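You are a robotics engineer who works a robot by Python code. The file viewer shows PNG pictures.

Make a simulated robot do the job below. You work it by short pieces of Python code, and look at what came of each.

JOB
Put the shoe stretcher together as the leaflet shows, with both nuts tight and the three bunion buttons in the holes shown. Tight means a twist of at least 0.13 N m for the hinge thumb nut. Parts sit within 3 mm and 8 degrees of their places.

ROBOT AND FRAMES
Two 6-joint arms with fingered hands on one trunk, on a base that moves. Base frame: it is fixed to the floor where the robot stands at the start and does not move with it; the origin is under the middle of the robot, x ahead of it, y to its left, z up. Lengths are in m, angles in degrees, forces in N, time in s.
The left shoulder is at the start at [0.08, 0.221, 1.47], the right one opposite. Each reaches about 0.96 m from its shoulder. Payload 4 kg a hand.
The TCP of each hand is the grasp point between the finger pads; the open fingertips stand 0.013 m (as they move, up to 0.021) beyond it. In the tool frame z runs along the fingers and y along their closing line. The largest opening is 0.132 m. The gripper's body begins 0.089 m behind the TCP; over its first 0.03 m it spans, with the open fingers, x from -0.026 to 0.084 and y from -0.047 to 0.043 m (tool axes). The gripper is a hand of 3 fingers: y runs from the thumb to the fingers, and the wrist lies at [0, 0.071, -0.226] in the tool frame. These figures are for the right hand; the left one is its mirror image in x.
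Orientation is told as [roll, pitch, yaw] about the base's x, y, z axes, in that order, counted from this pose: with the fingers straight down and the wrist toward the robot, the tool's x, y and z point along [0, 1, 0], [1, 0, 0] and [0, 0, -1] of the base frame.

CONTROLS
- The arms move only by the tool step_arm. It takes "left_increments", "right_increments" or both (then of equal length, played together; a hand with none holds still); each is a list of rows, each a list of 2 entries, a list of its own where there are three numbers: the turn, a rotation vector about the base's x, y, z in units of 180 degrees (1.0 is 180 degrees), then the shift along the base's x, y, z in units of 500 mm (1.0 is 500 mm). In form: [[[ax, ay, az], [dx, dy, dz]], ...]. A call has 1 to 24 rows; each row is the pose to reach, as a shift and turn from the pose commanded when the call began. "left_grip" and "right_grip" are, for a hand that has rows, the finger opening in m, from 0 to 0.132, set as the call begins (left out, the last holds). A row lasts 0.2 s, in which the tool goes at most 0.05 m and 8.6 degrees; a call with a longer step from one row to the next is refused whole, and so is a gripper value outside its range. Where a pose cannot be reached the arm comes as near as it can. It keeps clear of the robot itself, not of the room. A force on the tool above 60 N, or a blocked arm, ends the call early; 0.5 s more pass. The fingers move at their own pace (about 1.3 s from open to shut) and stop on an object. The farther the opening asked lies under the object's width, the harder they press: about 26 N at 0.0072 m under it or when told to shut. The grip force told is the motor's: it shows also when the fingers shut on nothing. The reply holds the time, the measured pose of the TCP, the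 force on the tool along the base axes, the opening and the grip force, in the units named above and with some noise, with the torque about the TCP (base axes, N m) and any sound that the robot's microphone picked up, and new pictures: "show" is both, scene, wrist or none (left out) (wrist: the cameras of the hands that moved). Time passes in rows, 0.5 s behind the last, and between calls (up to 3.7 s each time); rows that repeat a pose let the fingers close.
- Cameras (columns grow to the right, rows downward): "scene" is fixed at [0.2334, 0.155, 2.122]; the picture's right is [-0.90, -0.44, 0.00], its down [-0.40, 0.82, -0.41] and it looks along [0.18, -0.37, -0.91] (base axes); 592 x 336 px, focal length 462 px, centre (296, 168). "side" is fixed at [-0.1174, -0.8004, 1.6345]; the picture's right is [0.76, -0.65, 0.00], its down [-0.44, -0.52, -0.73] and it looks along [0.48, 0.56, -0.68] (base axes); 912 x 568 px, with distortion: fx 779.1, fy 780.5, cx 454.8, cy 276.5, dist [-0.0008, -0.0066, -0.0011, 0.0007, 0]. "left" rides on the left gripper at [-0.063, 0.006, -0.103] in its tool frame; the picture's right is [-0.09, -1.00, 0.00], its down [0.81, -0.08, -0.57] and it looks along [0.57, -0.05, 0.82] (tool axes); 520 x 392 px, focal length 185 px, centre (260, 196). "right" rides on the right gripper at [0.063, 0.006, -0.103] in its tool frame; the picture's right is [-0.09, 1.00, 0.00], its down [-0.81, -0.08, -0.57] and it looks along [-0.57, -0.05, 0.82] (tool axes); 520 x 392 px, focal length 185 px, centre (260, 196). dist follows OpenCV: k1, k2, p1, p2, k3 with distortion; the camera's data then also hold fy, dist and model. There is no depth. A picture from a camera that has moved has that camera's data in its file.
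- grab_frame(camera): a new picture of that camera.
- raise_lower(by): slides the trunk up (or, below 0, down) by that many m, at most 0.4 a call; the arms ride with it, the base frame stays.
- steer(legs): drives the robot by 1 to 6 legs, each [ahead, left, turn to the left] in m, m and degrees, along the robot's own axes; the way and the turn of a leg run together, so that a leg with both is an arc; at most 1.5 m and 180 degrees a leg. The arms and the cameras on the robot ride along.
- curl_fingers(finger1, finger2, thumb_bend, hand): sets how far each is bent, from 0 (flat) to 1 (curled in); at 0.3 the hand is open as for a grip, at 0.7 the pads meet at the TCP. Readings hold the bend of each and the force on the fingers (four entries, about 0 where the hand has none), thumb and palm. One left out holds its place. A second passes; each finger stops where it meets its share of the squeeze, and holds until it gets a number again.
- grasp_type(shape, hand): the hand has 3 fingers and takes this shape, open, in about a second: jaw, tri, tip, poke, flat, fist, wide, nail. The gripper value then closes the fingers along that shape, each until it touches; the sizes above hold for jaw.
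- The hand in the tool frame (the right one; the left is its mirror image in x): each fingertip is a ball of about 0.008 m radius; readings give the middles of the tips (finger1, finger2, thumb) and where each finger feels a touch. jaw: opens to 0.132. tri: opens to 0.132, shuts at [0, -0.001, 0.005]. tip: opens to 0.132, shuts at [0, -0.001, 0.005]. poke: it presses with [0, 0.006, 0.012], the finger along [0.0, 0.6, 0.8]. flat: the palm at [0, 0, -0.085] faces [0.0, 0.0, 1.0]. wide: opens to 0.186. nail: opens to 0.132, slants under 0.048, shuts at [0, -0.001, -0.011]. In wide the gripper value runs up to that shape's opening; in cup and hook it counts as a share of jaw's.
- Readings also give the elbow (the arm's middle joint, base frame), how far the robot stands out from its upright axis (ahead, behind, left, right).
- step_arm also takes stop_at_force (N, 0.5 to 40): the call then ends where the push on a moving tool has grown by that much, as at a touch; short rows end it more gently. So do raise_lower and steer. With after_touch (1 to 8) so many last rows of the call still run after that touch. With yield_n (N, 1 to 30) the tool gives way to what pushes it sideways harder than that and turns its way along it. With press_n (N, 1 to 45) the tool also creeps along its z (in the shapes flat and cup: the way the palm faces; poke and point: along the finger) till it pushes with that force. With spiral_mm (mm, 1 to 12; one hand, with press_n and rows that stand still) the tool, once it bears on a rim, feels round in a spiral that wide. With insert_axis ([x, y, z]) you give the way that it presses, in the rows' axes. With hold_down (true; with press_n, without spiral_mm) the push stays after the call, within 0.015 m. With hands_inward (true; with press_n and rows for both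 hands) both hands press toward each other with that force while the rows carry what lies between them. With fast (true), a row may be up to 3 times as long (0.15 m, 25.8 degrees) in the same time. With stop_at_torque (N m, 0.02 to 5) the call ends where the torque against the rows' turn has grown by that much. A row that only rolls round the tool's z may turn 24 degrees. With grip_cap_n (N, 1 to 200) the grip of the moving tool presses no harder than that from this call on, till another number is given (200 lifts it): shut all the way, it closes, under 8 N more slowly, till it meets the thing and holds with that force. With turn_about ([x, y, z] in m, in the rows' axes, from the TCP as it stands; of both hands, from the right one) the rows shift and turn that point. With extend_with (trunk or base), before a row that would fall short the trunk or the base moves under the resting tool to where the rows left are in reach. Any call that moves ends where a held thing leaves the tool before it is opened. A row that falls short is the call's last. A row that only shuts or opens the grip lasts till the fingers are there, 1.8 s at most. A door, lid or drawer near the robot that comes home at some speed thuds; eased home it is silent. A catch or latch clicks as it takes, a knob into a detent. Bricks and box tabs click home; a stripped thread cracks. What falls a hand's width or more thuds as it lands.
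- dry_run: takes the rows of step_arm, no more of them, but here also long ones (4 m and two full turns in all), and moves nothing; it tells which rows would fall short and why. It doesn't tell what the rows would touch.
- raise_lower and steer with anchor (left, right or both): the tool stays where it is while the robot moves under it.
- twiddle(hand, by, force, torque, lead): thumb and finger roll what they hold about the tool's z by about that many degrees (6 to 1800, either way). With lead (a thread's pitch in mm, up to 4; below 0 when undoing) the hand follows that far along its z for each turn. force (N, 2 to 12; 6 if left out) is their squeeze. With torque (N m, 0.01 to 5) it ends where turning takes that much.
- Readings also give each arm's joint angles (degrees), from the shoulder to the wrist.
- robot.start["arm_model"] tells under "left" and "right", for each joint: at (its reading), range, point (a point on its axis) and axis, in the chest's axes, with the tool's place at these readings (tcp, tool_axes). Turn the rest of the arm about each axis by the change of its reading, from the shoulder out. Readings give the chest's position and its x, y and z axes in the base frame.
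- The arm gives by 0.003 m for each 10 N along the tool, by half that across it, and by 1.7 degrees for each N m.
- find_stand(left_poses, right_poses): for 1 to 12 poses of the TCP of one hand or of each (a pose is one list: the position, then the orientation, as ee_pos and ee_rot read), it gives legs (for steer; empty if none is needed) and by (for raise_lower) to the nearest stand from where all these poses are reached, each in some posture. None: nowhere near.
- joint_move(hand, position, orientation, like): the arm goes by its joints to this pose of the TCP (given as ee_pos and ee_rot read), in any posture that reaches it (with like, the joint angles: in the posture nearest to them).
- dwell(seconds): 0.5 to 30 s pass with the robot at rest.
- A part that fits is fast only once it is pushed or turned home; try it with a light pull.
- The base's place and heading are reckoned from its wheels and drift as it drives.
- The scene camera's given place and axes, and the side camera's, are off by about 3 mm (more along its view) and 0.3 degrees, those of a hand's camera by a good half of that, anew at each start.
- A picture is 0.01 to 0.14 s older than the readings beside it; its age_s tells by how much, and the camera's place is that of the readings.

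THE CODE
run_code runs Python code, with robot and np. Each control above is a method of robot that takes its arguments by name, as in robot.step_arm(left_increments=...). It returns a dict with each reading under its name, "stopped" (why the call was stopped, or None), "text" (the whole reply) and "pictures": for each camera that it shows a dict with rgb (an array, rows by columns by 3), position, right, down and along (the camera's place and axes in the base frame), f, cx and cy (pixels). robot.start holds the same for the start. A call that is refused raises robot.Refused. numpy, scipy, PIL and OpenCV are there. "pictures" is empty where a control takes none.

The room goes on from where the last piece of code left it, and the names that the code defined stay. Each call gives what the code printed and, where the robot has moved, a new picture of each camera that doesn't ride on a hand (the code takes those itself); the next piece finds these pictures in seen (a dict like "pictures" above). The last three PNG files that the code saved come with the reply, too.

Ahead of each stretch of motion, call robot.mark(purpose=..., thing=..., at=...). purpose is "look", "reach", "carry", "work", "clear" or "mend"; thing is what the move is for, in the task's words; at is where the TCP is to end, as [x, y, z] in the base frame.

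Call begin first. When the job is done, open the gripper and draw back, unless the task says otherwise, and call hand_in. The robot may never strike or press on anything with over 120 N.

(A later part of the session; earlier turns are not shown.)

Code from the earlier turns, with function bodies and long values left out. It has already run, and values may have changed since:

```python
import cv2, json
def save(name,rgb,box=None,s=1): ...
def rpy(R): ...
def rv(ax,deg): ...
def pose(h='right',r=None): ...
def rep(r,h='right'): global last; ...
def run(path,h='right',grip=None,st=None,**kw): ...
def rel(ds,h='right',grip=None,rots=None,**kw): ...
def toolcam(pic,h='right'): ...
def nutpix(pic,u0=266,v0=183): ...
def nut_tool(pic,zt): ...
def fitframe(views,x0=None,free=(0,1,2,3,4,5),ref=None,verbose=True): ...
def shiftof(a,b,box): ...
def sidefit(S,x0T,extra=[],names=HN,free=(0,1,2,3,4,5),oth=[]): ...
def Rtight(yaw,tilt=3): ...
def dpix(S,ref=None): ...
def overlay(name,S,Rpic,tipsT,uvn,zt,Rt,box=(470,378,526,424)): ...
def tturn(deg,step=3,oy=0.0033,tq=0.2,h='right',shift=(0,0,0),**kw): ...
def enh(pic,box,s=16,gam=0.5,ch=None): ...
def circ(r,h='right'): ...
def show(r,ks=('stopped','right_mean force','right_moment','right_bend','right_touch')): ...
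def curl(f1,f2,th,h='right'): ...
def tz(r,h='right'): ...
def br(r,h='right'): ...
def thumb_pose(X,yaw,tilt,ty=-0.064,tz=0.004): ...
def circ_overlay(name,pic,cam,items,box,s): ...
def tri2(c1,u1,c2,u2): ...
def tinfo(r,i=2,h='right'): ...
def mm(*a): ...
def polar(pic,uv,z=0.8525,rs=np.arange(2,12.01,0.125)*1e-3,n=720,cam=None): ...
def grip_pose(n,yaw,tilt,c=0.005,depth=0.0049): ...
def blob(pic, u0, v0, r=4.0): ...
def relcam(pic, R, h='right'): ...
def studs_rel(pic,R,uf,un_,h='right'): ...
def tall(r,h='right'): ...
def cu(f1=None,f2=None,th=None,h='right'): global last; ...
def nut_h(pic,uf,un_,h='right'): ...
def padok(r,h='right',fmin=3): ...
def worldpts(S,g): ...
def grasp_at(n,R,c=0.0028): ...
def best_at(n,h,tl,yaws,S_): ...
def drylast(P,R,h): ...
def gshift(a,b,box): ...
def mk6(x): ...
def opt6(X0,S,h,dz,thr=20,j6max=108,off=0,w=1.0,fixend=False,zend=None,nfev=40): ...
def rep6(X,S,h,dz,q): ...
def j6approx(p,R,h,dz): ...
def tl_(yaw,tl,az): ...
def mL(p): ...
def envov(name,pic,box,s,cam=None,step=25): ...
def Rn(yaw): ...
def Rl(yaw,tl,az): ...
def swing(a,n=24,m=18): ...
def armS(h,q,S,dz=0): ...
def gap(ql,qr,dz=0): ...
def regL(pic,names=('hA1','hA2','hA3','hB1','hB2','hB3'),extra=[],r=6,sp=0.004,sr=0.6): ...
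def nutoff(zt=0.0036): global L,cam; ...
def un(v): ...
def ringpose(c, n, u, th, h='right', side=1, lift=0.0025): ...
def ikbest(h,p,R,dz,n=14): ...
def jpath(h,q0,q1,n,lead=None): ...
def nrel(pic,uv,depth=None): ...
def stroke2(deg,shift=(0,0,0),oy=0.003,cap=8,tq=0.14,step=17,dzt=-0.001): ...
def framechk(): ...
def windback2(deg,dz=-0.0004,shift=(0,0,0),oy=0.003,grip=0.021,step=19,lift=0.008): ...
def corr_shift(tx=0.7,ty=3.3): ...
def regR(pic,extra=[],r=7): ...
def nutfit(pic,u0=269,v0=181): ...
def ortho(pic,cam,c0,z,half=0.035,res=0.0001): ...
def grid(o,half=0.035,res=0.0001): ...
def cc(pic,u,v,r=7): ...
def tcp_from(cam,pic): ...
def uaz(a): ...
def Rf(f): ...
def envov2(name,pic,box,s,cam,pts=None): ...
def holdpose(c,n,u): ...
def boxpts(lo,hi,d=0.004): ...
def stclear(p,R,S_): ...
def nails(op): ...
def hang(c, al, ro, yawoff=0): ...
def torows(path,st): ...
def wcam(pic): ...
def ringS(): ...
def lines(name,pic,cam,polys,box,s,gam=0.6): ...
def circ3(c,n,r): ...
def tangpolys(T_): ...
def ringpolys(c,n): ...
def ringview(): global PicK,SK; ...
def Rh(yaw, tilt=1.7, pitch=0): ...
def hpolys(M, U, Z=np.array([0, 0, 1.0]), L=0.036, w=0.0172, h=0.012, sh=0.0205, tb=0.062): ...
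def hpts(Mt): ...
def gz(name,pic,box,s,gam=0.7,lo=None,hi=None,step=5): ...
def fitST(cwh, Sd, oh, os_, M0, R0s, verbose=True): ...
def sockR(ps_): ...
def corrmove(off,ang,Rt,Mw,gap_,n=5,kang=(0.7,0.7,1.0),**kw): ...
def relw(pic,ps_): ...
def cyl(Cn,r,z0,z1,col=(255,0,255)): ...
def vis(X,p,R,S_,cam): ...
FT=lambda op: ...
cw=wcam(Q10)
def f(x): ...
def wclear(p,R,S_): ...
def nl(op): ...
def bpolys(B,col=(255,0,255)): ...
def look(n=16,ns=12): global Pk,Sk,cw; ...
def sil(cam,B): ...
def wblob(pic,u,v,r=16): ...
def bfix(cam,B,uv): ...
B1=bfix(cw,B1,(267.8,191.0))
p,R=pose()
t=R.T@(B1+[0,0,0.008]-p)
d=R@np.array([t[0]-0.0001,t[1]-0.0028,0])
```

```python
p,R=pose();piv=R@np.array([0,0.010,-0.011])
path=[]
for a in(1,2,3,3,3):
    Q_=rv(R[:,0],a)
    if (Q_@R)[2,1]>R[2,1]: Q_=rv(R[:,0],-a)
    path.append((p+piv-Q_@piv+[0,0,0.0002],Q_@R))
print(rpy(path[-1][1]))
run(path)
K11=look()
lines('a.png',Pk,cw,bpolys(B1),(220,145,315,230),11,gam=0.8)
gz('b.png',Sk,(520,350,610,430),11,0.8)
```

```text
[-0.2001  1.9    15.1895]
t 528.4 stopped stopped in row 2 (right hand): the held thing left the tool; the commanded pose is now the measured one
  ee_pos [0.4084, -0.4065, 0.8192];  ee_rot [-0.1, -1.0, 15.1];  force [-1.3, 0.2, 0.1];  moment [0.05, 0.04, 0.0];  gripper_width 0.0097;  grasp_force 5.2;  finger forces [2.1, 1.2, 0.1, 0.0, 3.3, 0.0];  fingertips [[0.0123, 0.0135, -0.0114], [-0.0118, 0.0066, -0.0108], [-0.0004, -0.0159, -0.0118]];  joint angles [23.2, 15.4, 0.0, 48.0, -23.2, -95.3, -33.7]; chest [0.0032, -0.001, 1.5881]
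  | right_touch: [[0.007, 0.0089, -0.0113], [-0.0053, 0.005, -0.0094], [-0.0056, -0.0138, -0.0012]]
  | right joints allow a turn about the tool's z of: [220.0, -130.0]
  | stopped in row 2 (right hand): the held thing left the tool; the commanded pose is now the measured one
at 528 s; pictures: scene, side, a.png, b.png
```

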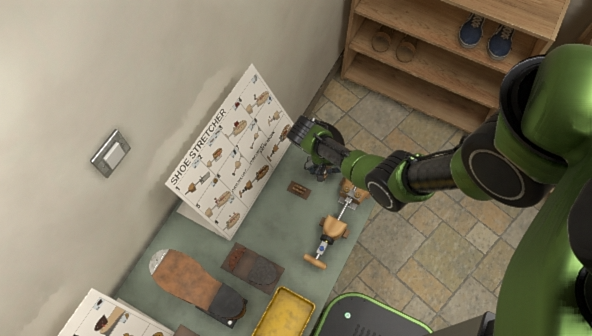

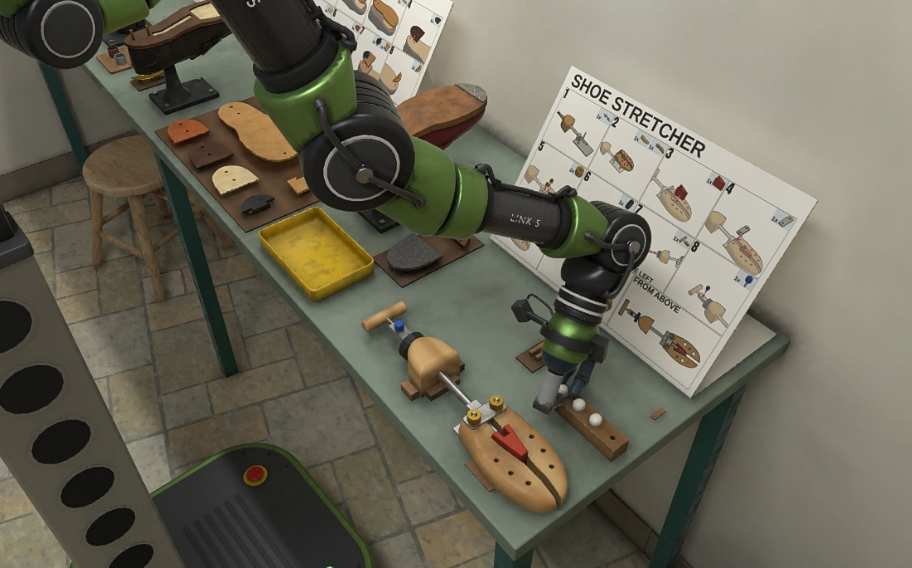

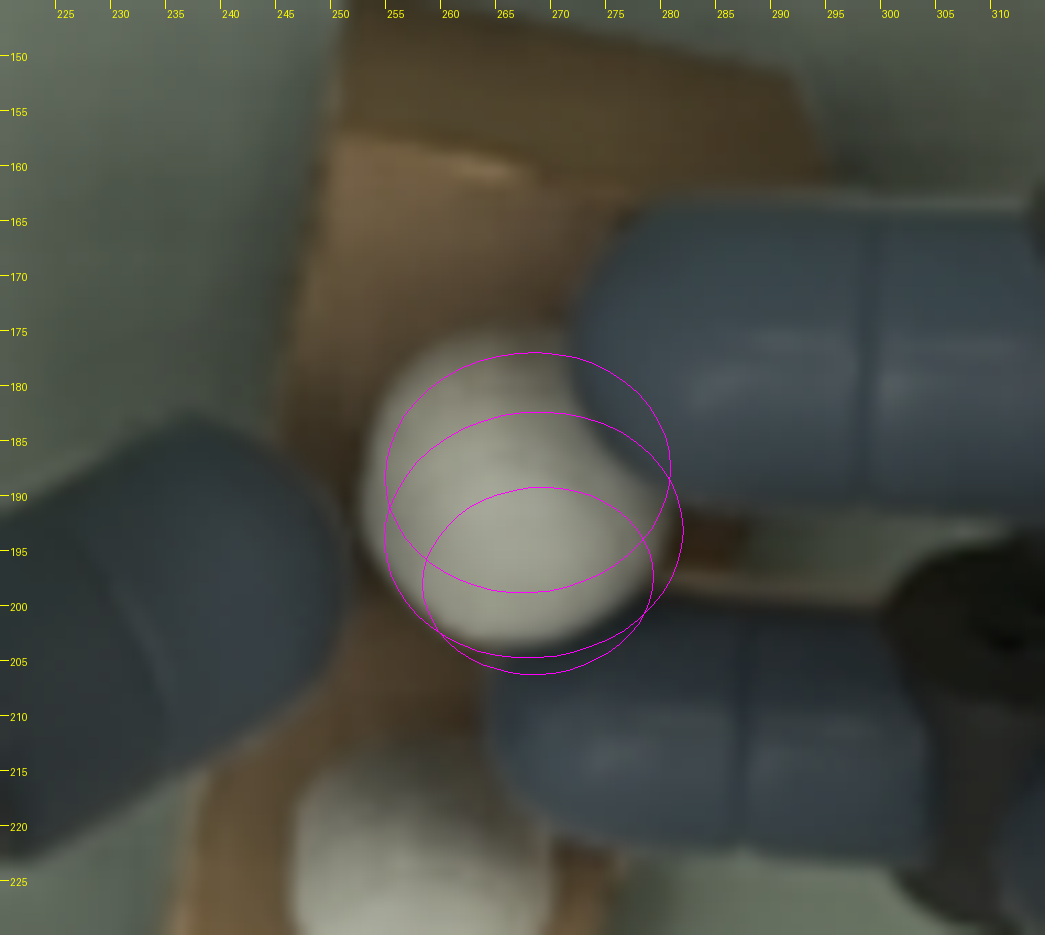

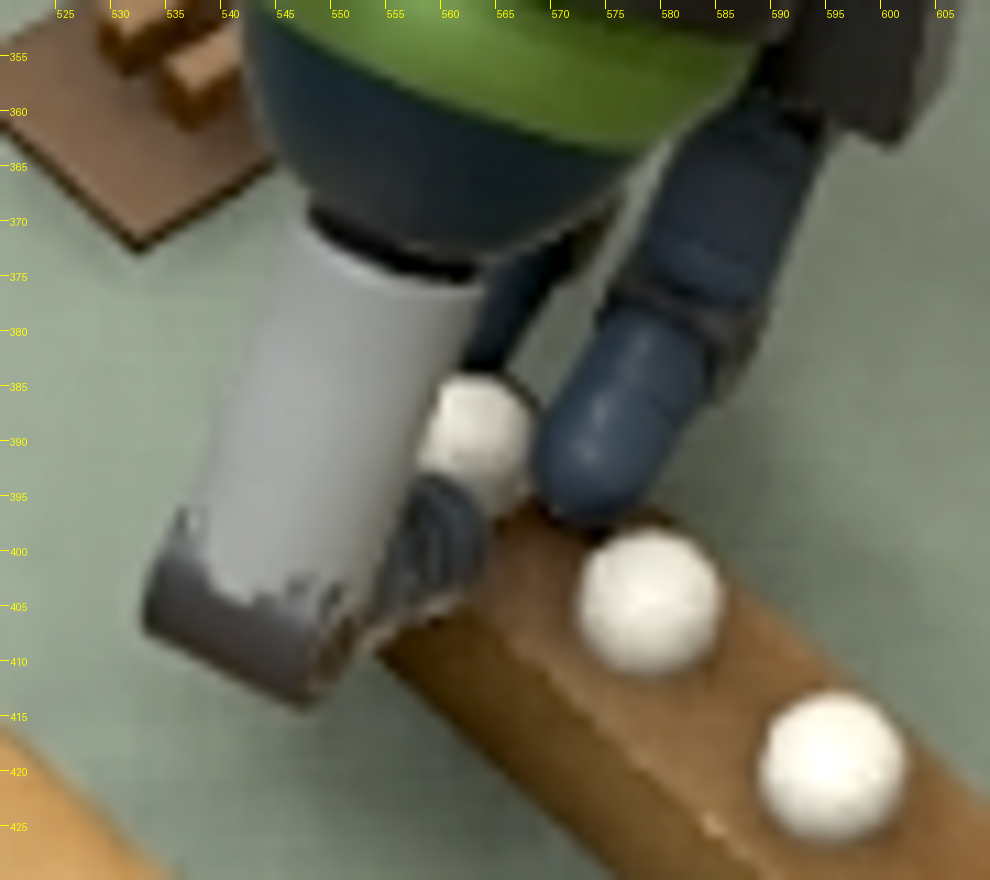

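```python
p,R=pose();piv=R@np.array([0,0.010,-0.011])
path=[]
for a in(1,2,3,3,3):
    Q_=rv(R[:,0],a)
    if (Q_@R)[2,1]>R[2,1]: Q_=rv(R[:,0],-a)
    path.append((p+piv-Q_@piv+[0,0,0.0003],Q_@R))
run(path)
K11=look()
lines('a.png',Pk,cw,bpolys(B1),(220,145,315,230),11,gam=0.8)
gz('b.png',Sk,(520,350,610,430),11,0.8)
```

```text
t 529.9 stopped None
  ee_pos [0.4085, -0.4063, 0.8196];  ee_rot [-0.1, 1.8, 15.1];  force [0.7, -0.4, 0.9];  moment [0.05, 0.0, 0.02];  gripper_width 0.0077;  grasp_force 5.0;  finger forces [2.4, 1.3, 0.0, 0.1, 2.3, 0.0];  fingertips [[0.0123, 0.0135, -0.0114], [-0.0129, 0.0061, -0.0106], [-0.0003, -0.0132, -0.0137]];  joint angles [22.3, 17.9, 0.0, 43.6, -24.1, -96.3, -32.2]; chest [0.0032, -0.0008, 1.5881]
  | left_mean force: [0.11, -0.3, 0.29]
  | right_mean force: [0.52, 0.16, 0.67]
  | right_touch: [[0.0074, 0.0081, -0.01], [-0.0045, 0.0045, -0.0111], [0.0012, -0.0057, -0.0107]]
  | right joints allow a turn about the tool's z of: [220.0, -130.0]
at 530 s; pictures: scene, side, a.png, b.png
```

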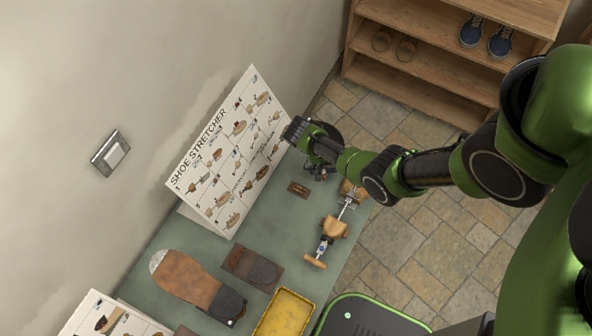

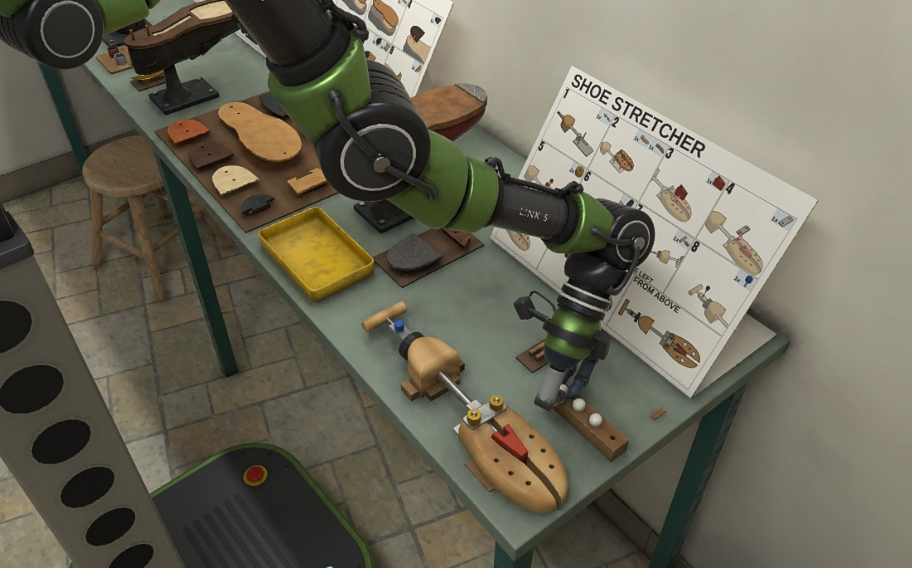

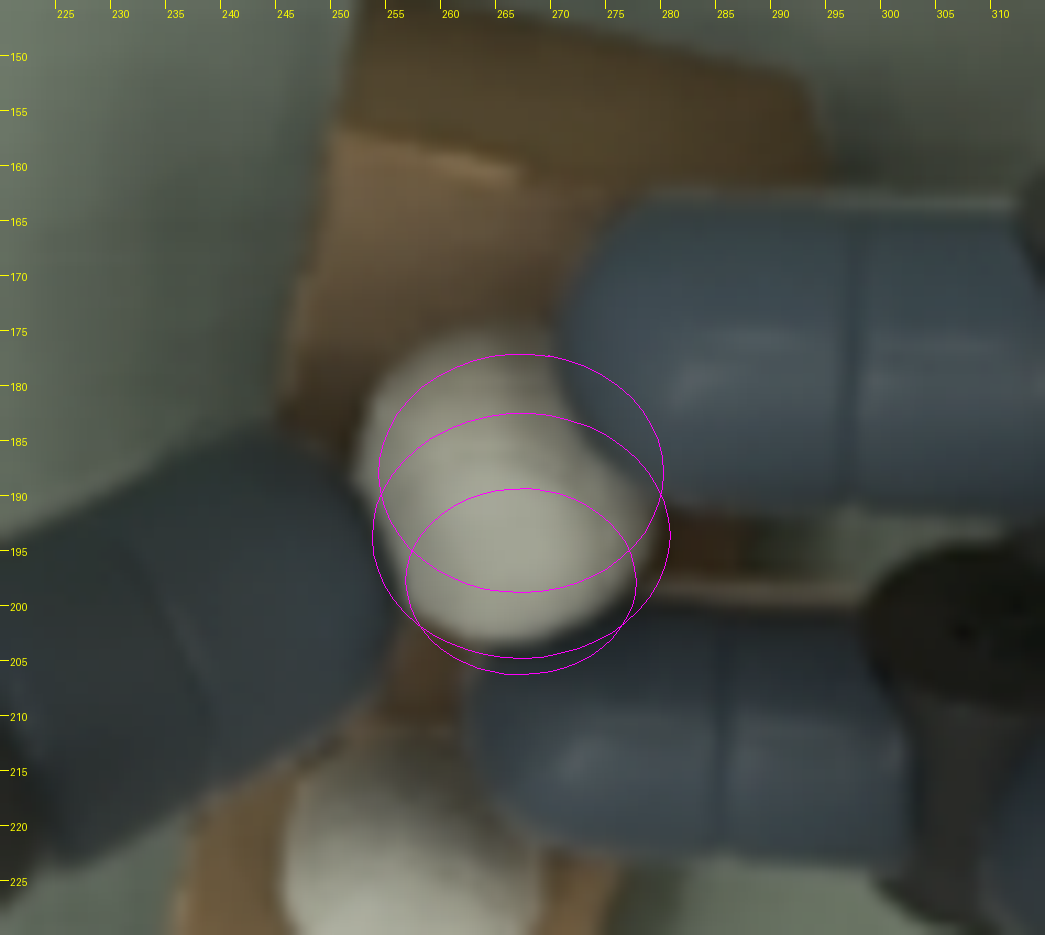

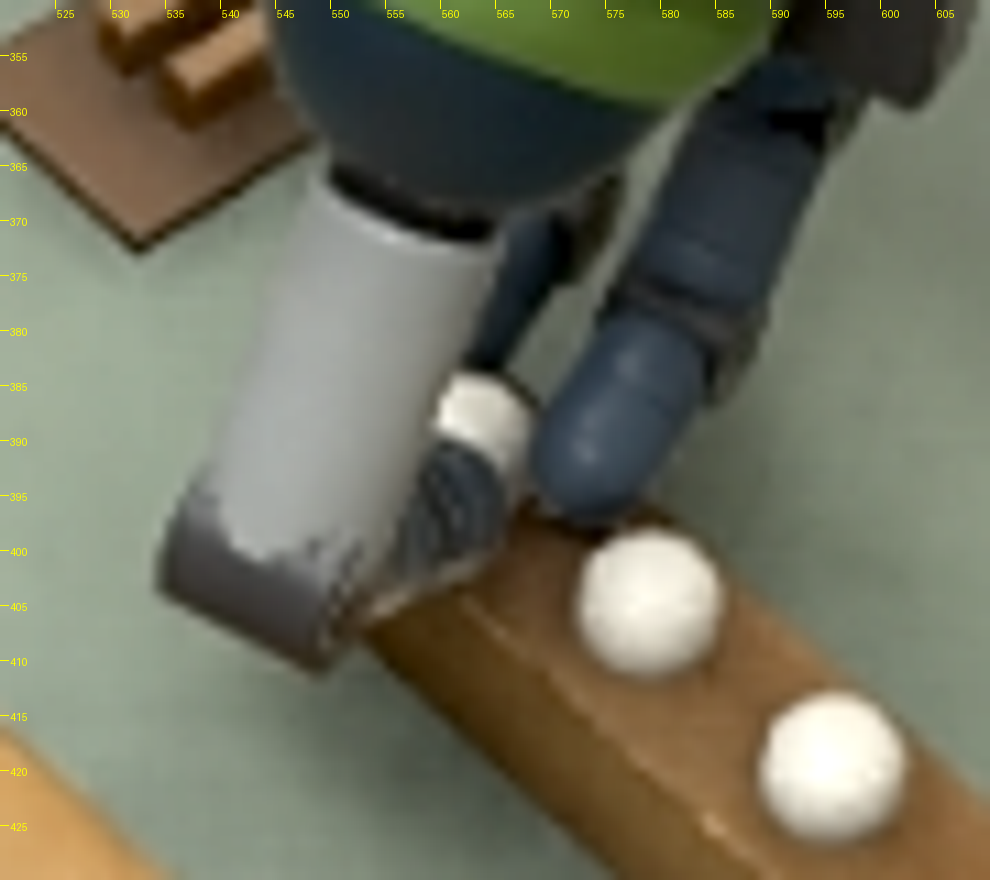

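```python
p,R=pose();piv=R@np.array([0,0.010,-0.011])
path=[]
for a,dz in((1.2,0.0004),(2.5,0.0009),(3.8,0.0012),(4.2,0.0013),(4.2,0.0013)):
    Q_=rv(R[:,0],a)
    if (Q_@R)[2,1]<R[2,1]: Q_=rv(R[:,0],-a)
    path.append((p+piv-Q_@piv-[0,0,dz],Q_@R))
print(rpy(path[-1][1]))
run(path)
K12=look()
lines('a.png',Pk,cw,bpolys(B1),(220,145,315,230),11,gam=0.8)
gz('b.png',Sk,(520,350,610,430),11,0.8)
```

```text
[-0.1    -2.4    15.1073]
t 530.9 stopped None
  ee_pos [0.4089, -0.4064, 0.8192];  ee_rot [-0.2, -2.1, 15.0];  force [0.6, 0.7, 5.3];  moment [-0.02, 0.03, -0.01];  gripper_width 0.0077;  grasp_force 5.6;  finger forces [3.4, 1.7, 0.0, 0.0, 6.1, 0.0];  fingertips [[0.0123, 0.0135, -0.0114], [-0.0129, 0.0061, -0.0106], [0.0003, -0.0128, -0.0143]];  joint angles [23.5, 14.6, 0.0, 49.4, -22.7, -94.7, -34.0]; chest [0.0027, -0.0006, 1.5882]
  | right_touch: [[0.0076, 0.0084, -0.0119], [-0.0047, 0.0037, -0.0116], [0.0011, -0.0081, -0.0076]]
  | right joints allow a turn about the tool's z of: [220.0, -120.0]
at 531 s; pictures: scene, side, a.png, b.png
```

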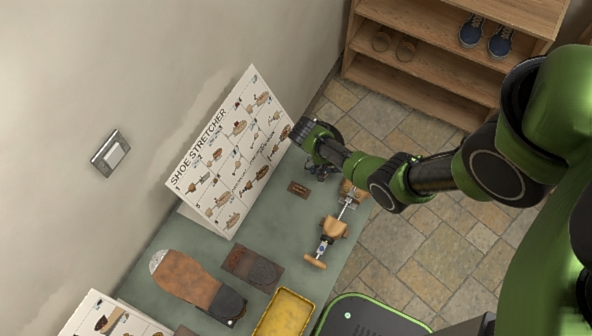

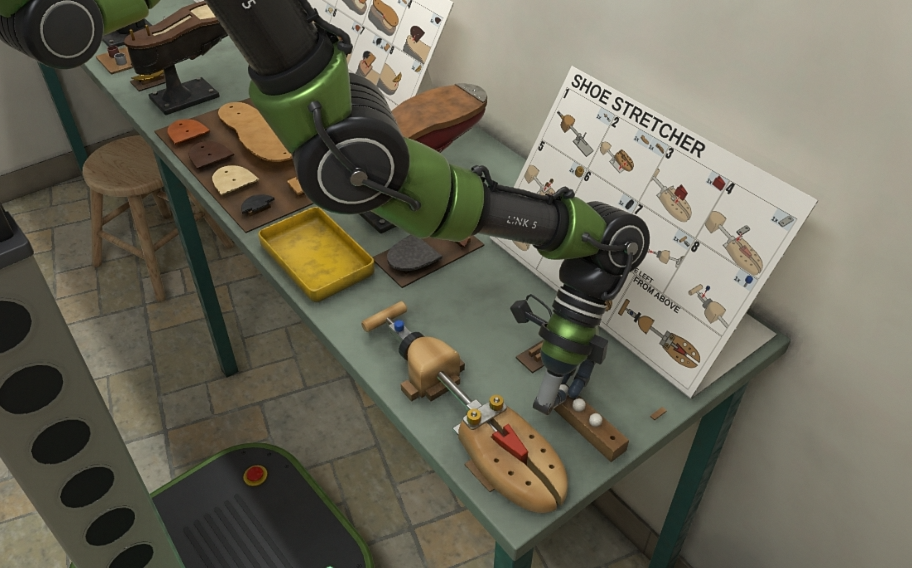

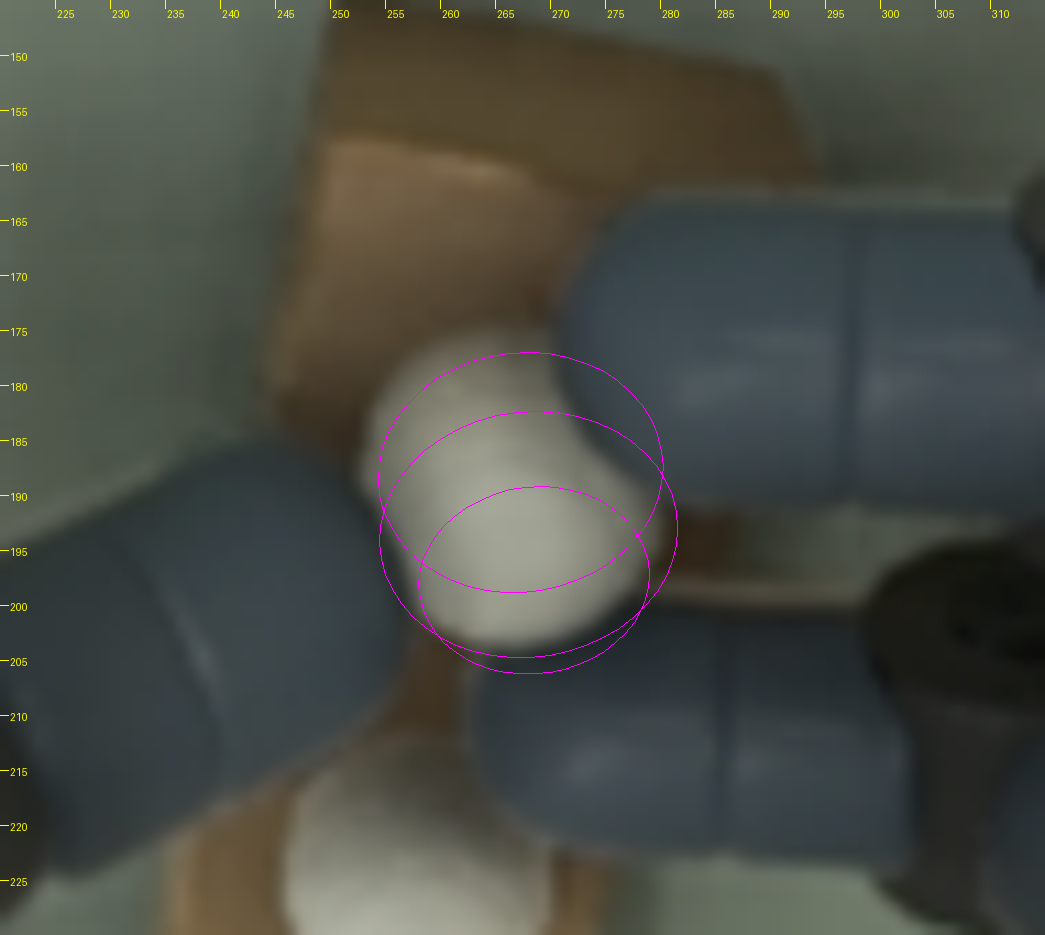

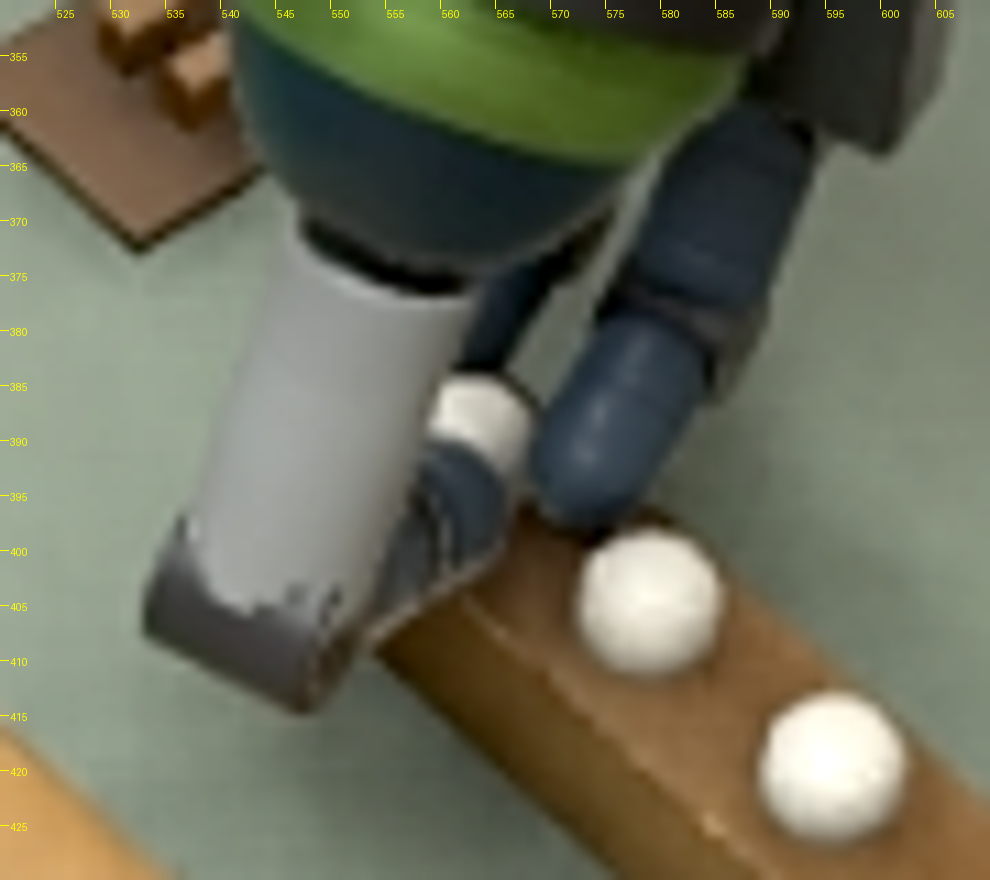

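```python
robot.mark(purpose='carry',thing='bunion button',at=[0.313,-0.477,0.829])
rel([[0,0,z*1e-3] for z in(1.2,2.6,4.2,5.8,6.2,6.2,6.2)])
K13=look()
save('a.png',np.hstack([(255*(k[0]['rgb'][150:230,225:305]/255.)**0.7).astype(np.uint8) for k in(K12,K13)]),s=9)
save('b.png',np.hstack([k[1]['rgb'][360:420,535:595] for k in(K12,K13)]),s=12)
```

```text
t 532.7 stopped None
  ee_pos [0.4083, -0.4071, 0.8256];  ee_rot [-0.1, -2.3, 15.0];  force [0.4, 0.7, 0.3];  moment [0.01, -0.01, 0.03];  gripper_width 0.007;  grasp_force 4.9;  finger forces [2.7, 1.2, 0.0, 0.0, 2.5, 0.0];  fingertips [[0.0123, 0.0135, -0.0114], [-0.0129, 0.0061, -0.0106], [0.0004, -0.013, -0.0123]];  joint angles [23.6, 13.9, 0.0, 51.2, -22.7, -95.7, -34.6]; chest [0.0032, -0.0008, 1.5881]
  | left_mean force: [-0.21, -0.3, 0.15]
  | right_mean force: [0.2, -0.42, -0.23]
  | right_touch: [[0.0065, 0.0083, -0.0089], [-0.0051, 0.0034, -0.0098], [0.0011, -0.0059, -0.0104]]
  | right joints allow a turn about the tool's z of: [220.0, -120.0]
at 533 s; pictures: scene, side, a.png, b.png
```

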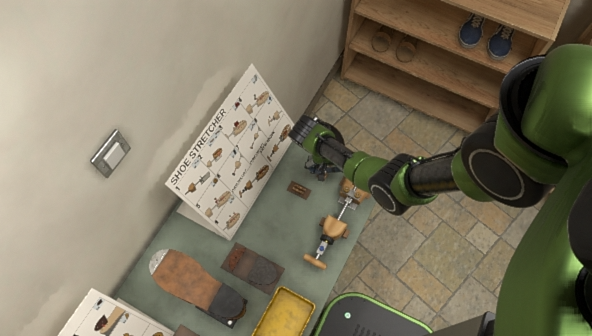

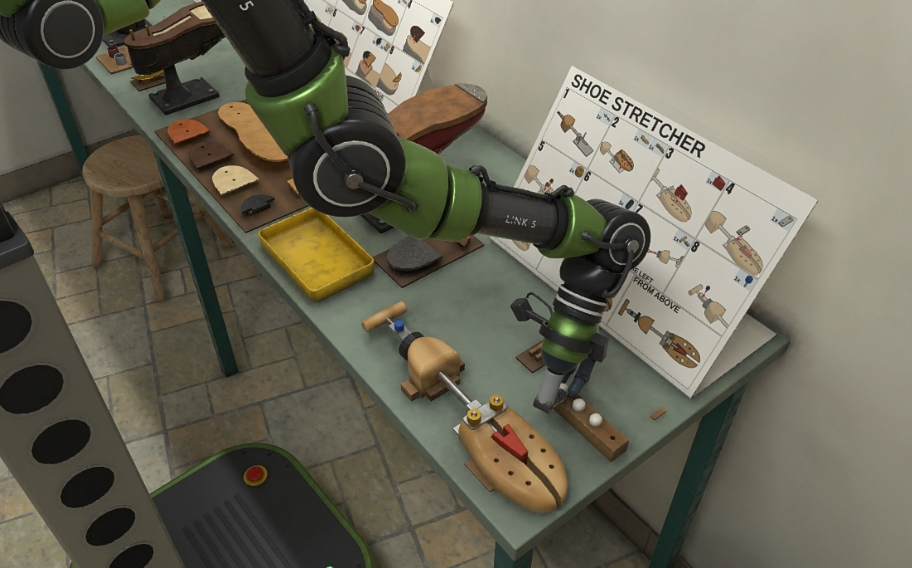

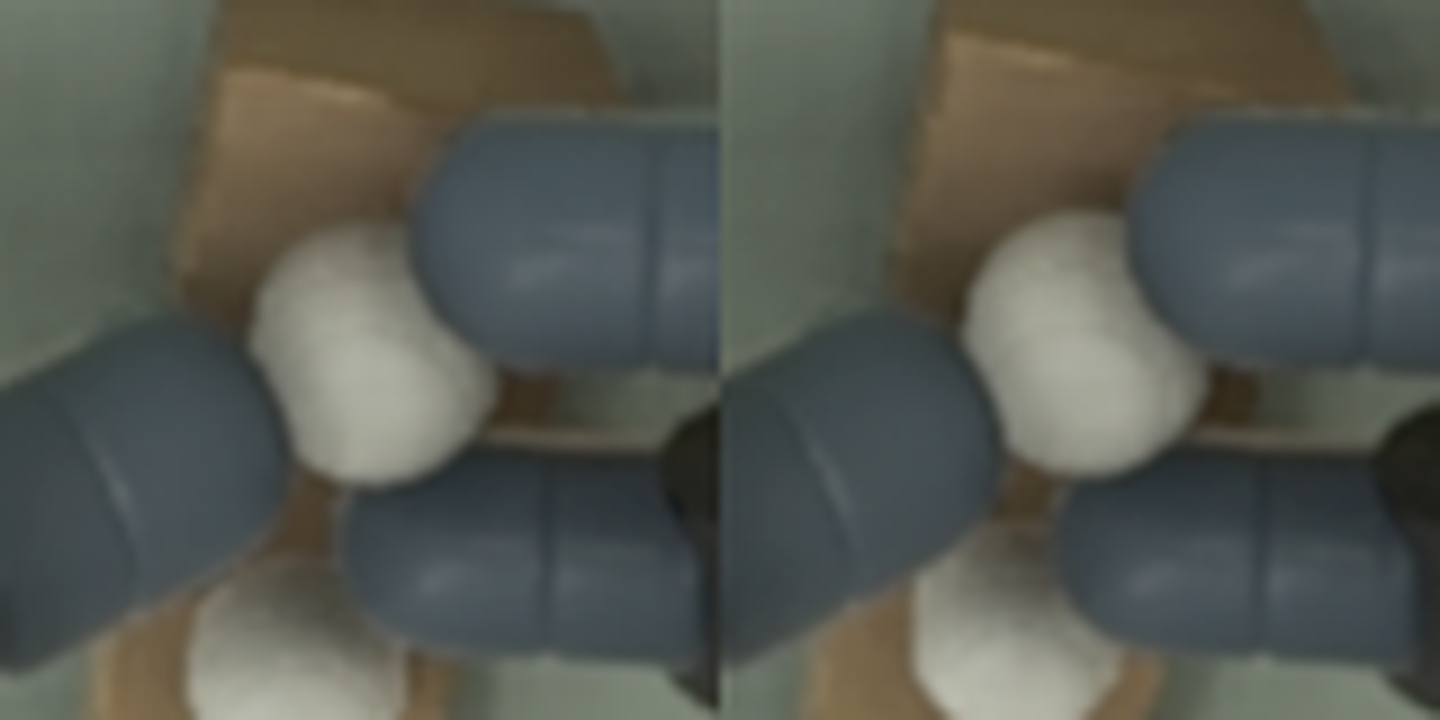

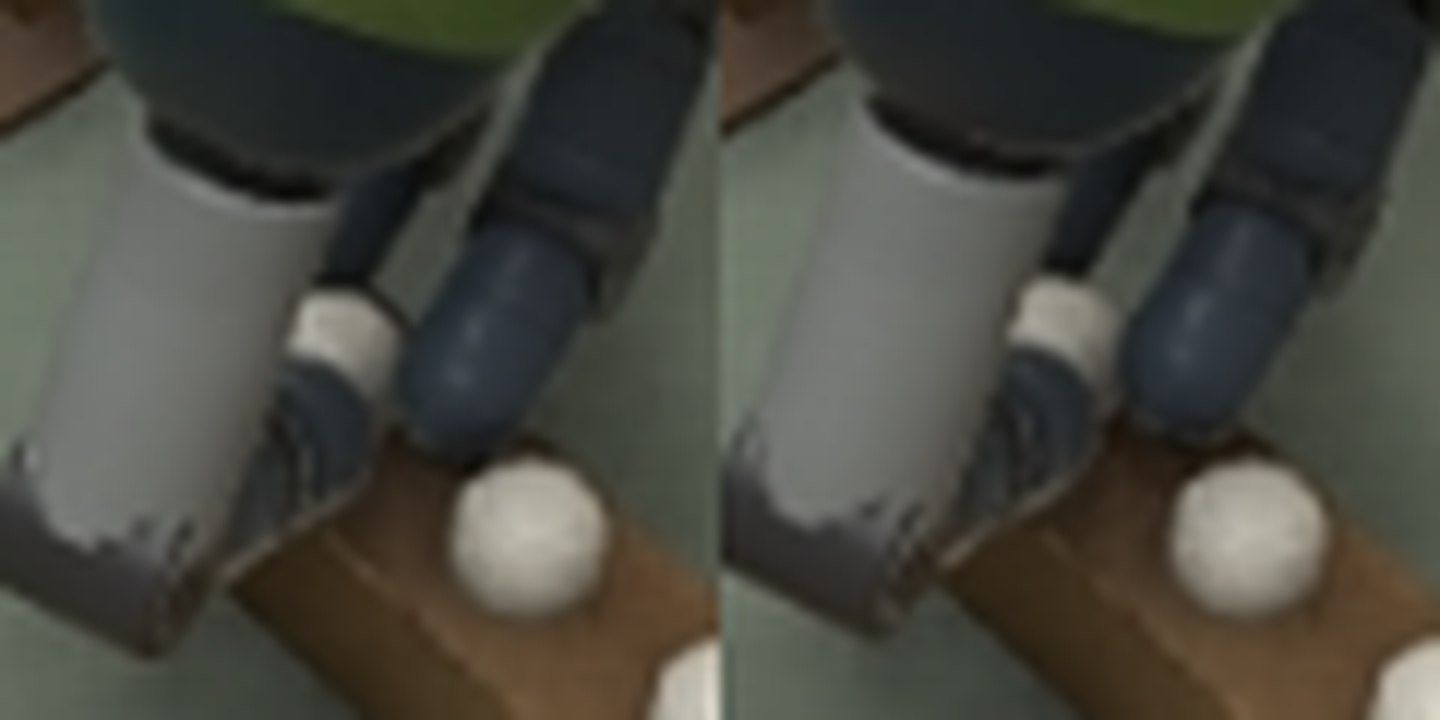

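```python
rep(robot.dwell(seconds=3))
K14=look()
save('a.png',np.hstack([(255*(k[0]['rgb'][150:230,225:305]/255.)**0.7).astype(np.uint8) for k in(K13,K14)]),s=9)
def shift(a,b,box):
    A=cv2.cvtColor(a['rgb'],cv2.COLOR_RGB2GRAY).astype(np.float32);B=cv2.cvtColor(b['rgb'],cv2.COLOR_RGB2GRAY).astype(np.float32)
    T=A[box[1]:box[3],box[0]:box[2]];W=np.array([[1,0,box[0]],[0,1,box[1]]],np.float32)
    cc_,W=cv2.findTransformECC(T,B,W,cv2.MOTION_TRANSLATION,(3,100,1e-5),None,1);return (W[:,2]-box[:2]).round(2),round(cc_,3)
print('button top edge',shift(K13[0],K14[0],(255,170,268,182)),'bottom',shift(K13[0],K14[0],(259,197,272,206)),'holder',shift(K13[0],K14[0],(243,148,262,162)))
```

```text
t 535.7 stopped None
  ee_pos [0.4083, -0.4071, 0.8256];  ee_rot [-0.1, -2.3, 15.0];  force [0.1, 0.6, 0.2];  moment [-0.01, -0.01, -0.01];  gripper_width 0.0063;  grasp_force 5.2;  finger forces [2.7, 1.4, 0.1, 0.0, 2.3, 0.0];  fingertips [[0.0123, 0.0135, -0.0114], [-0.0129, 0.0061, -0.0106], [0.0004, -0.013, -0.0123]];  joint angles [23.6, 13.9, 0.0, 51.2, -22.7, -95.7, -34.6]; chest [0.0032, -0.0009, 1.5881]
  | left_mean force: [0.14, -0.02, -0.02]
  | right_mean force: [0.09, 0.16, 0.03]
  | right_touch: [[0.0075, 0.0084, -0.0093], [-0.0052, 0.0032, -0.0094], [0.0015, -0.0056, -0.0105]]
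button top edge (array([-0.04, -0.01]), 1.0) bottom (array([ 0.05, -0.02]), 0.999) holder (array([-0.02, -0.04]), 0.994)
at 536 s; pictures: scene, side, a.png
```

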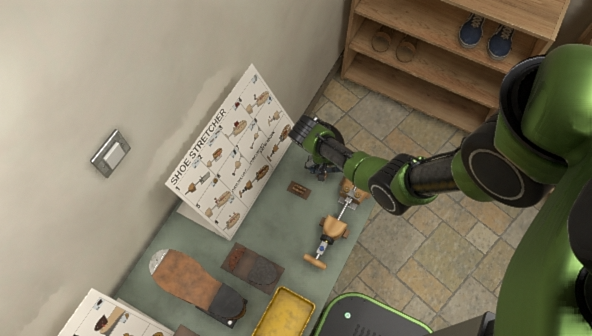

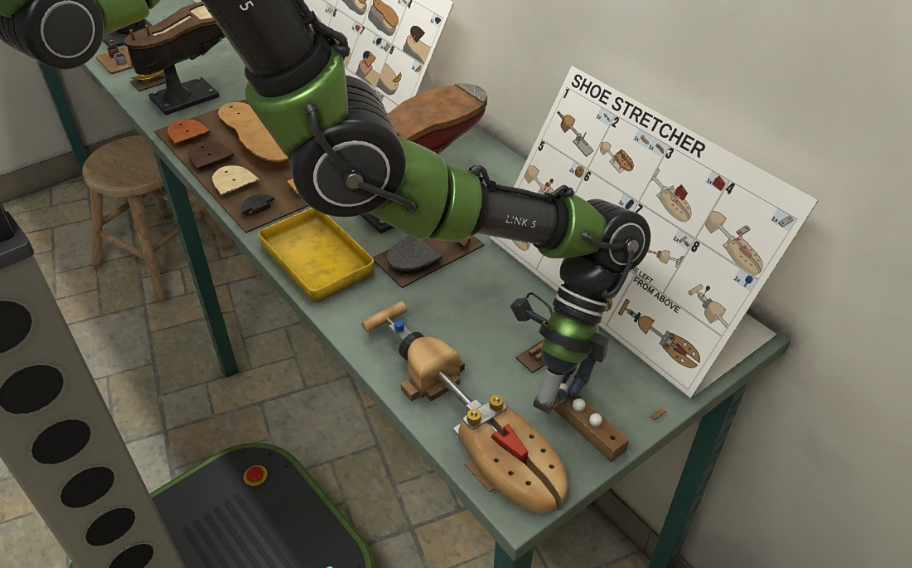

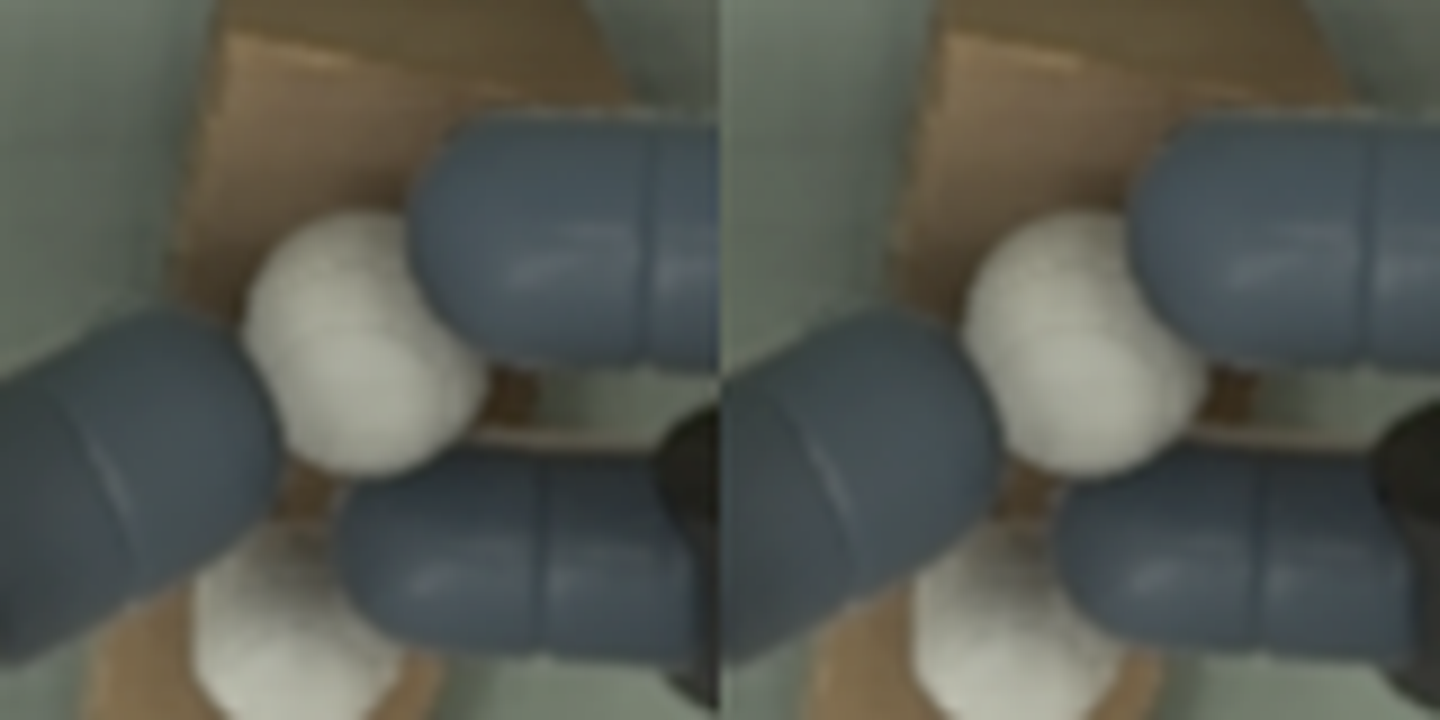

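```python
rel([[0,0,z*1e-3] for z in(2,5,9,13,17,20,22)])
K15=look(24,30)
print('button top edge',shift(K14[0],K15[0],(255,172,268,182)))
gz('a.png',Pk,(225,135,305,215),12,0.7)
gz('b.png',Sk,(535,355,595,415),16,0.8)
```

```text
t 537.5 stopped None
  ee_pos [0.4087, -0.4061, 0.848];  ee_rot [-0.1, -2.3, 15.0];  force [0.0, 0.1, 0.5];  moment [0.04, -0.01, 0.0];  gripper_width 0.0066;  grasp_force 4.5;  finger forces [2.7, 1.4, 0.0, 0.1, 2.4, 0.0];  fingertips [[0.0123, 0.0135, -0.0114], [-0.0129, 0.0061, -0.0106], [0.0004, -0.013, -0.0123]];  joint angles [23.6, 11.5, 0.0, 58.8, -23.0, -100.5, -36.6]; chest [0.0032, -0.001, 1.5881]
  | right_touch: [[0.0067, 0.0087, -0.0084], [-0.0047, 0.0029, -0.0103], [0.0007, -0.006, -0.0103]]
  | right joints allow a turn about the tool's z of: [220.0, -130.0]
button top edge (array([ 0.84, -1.2 ]), 0.97)
at 537 s; pictures: scene, side, a.png, b.png
```

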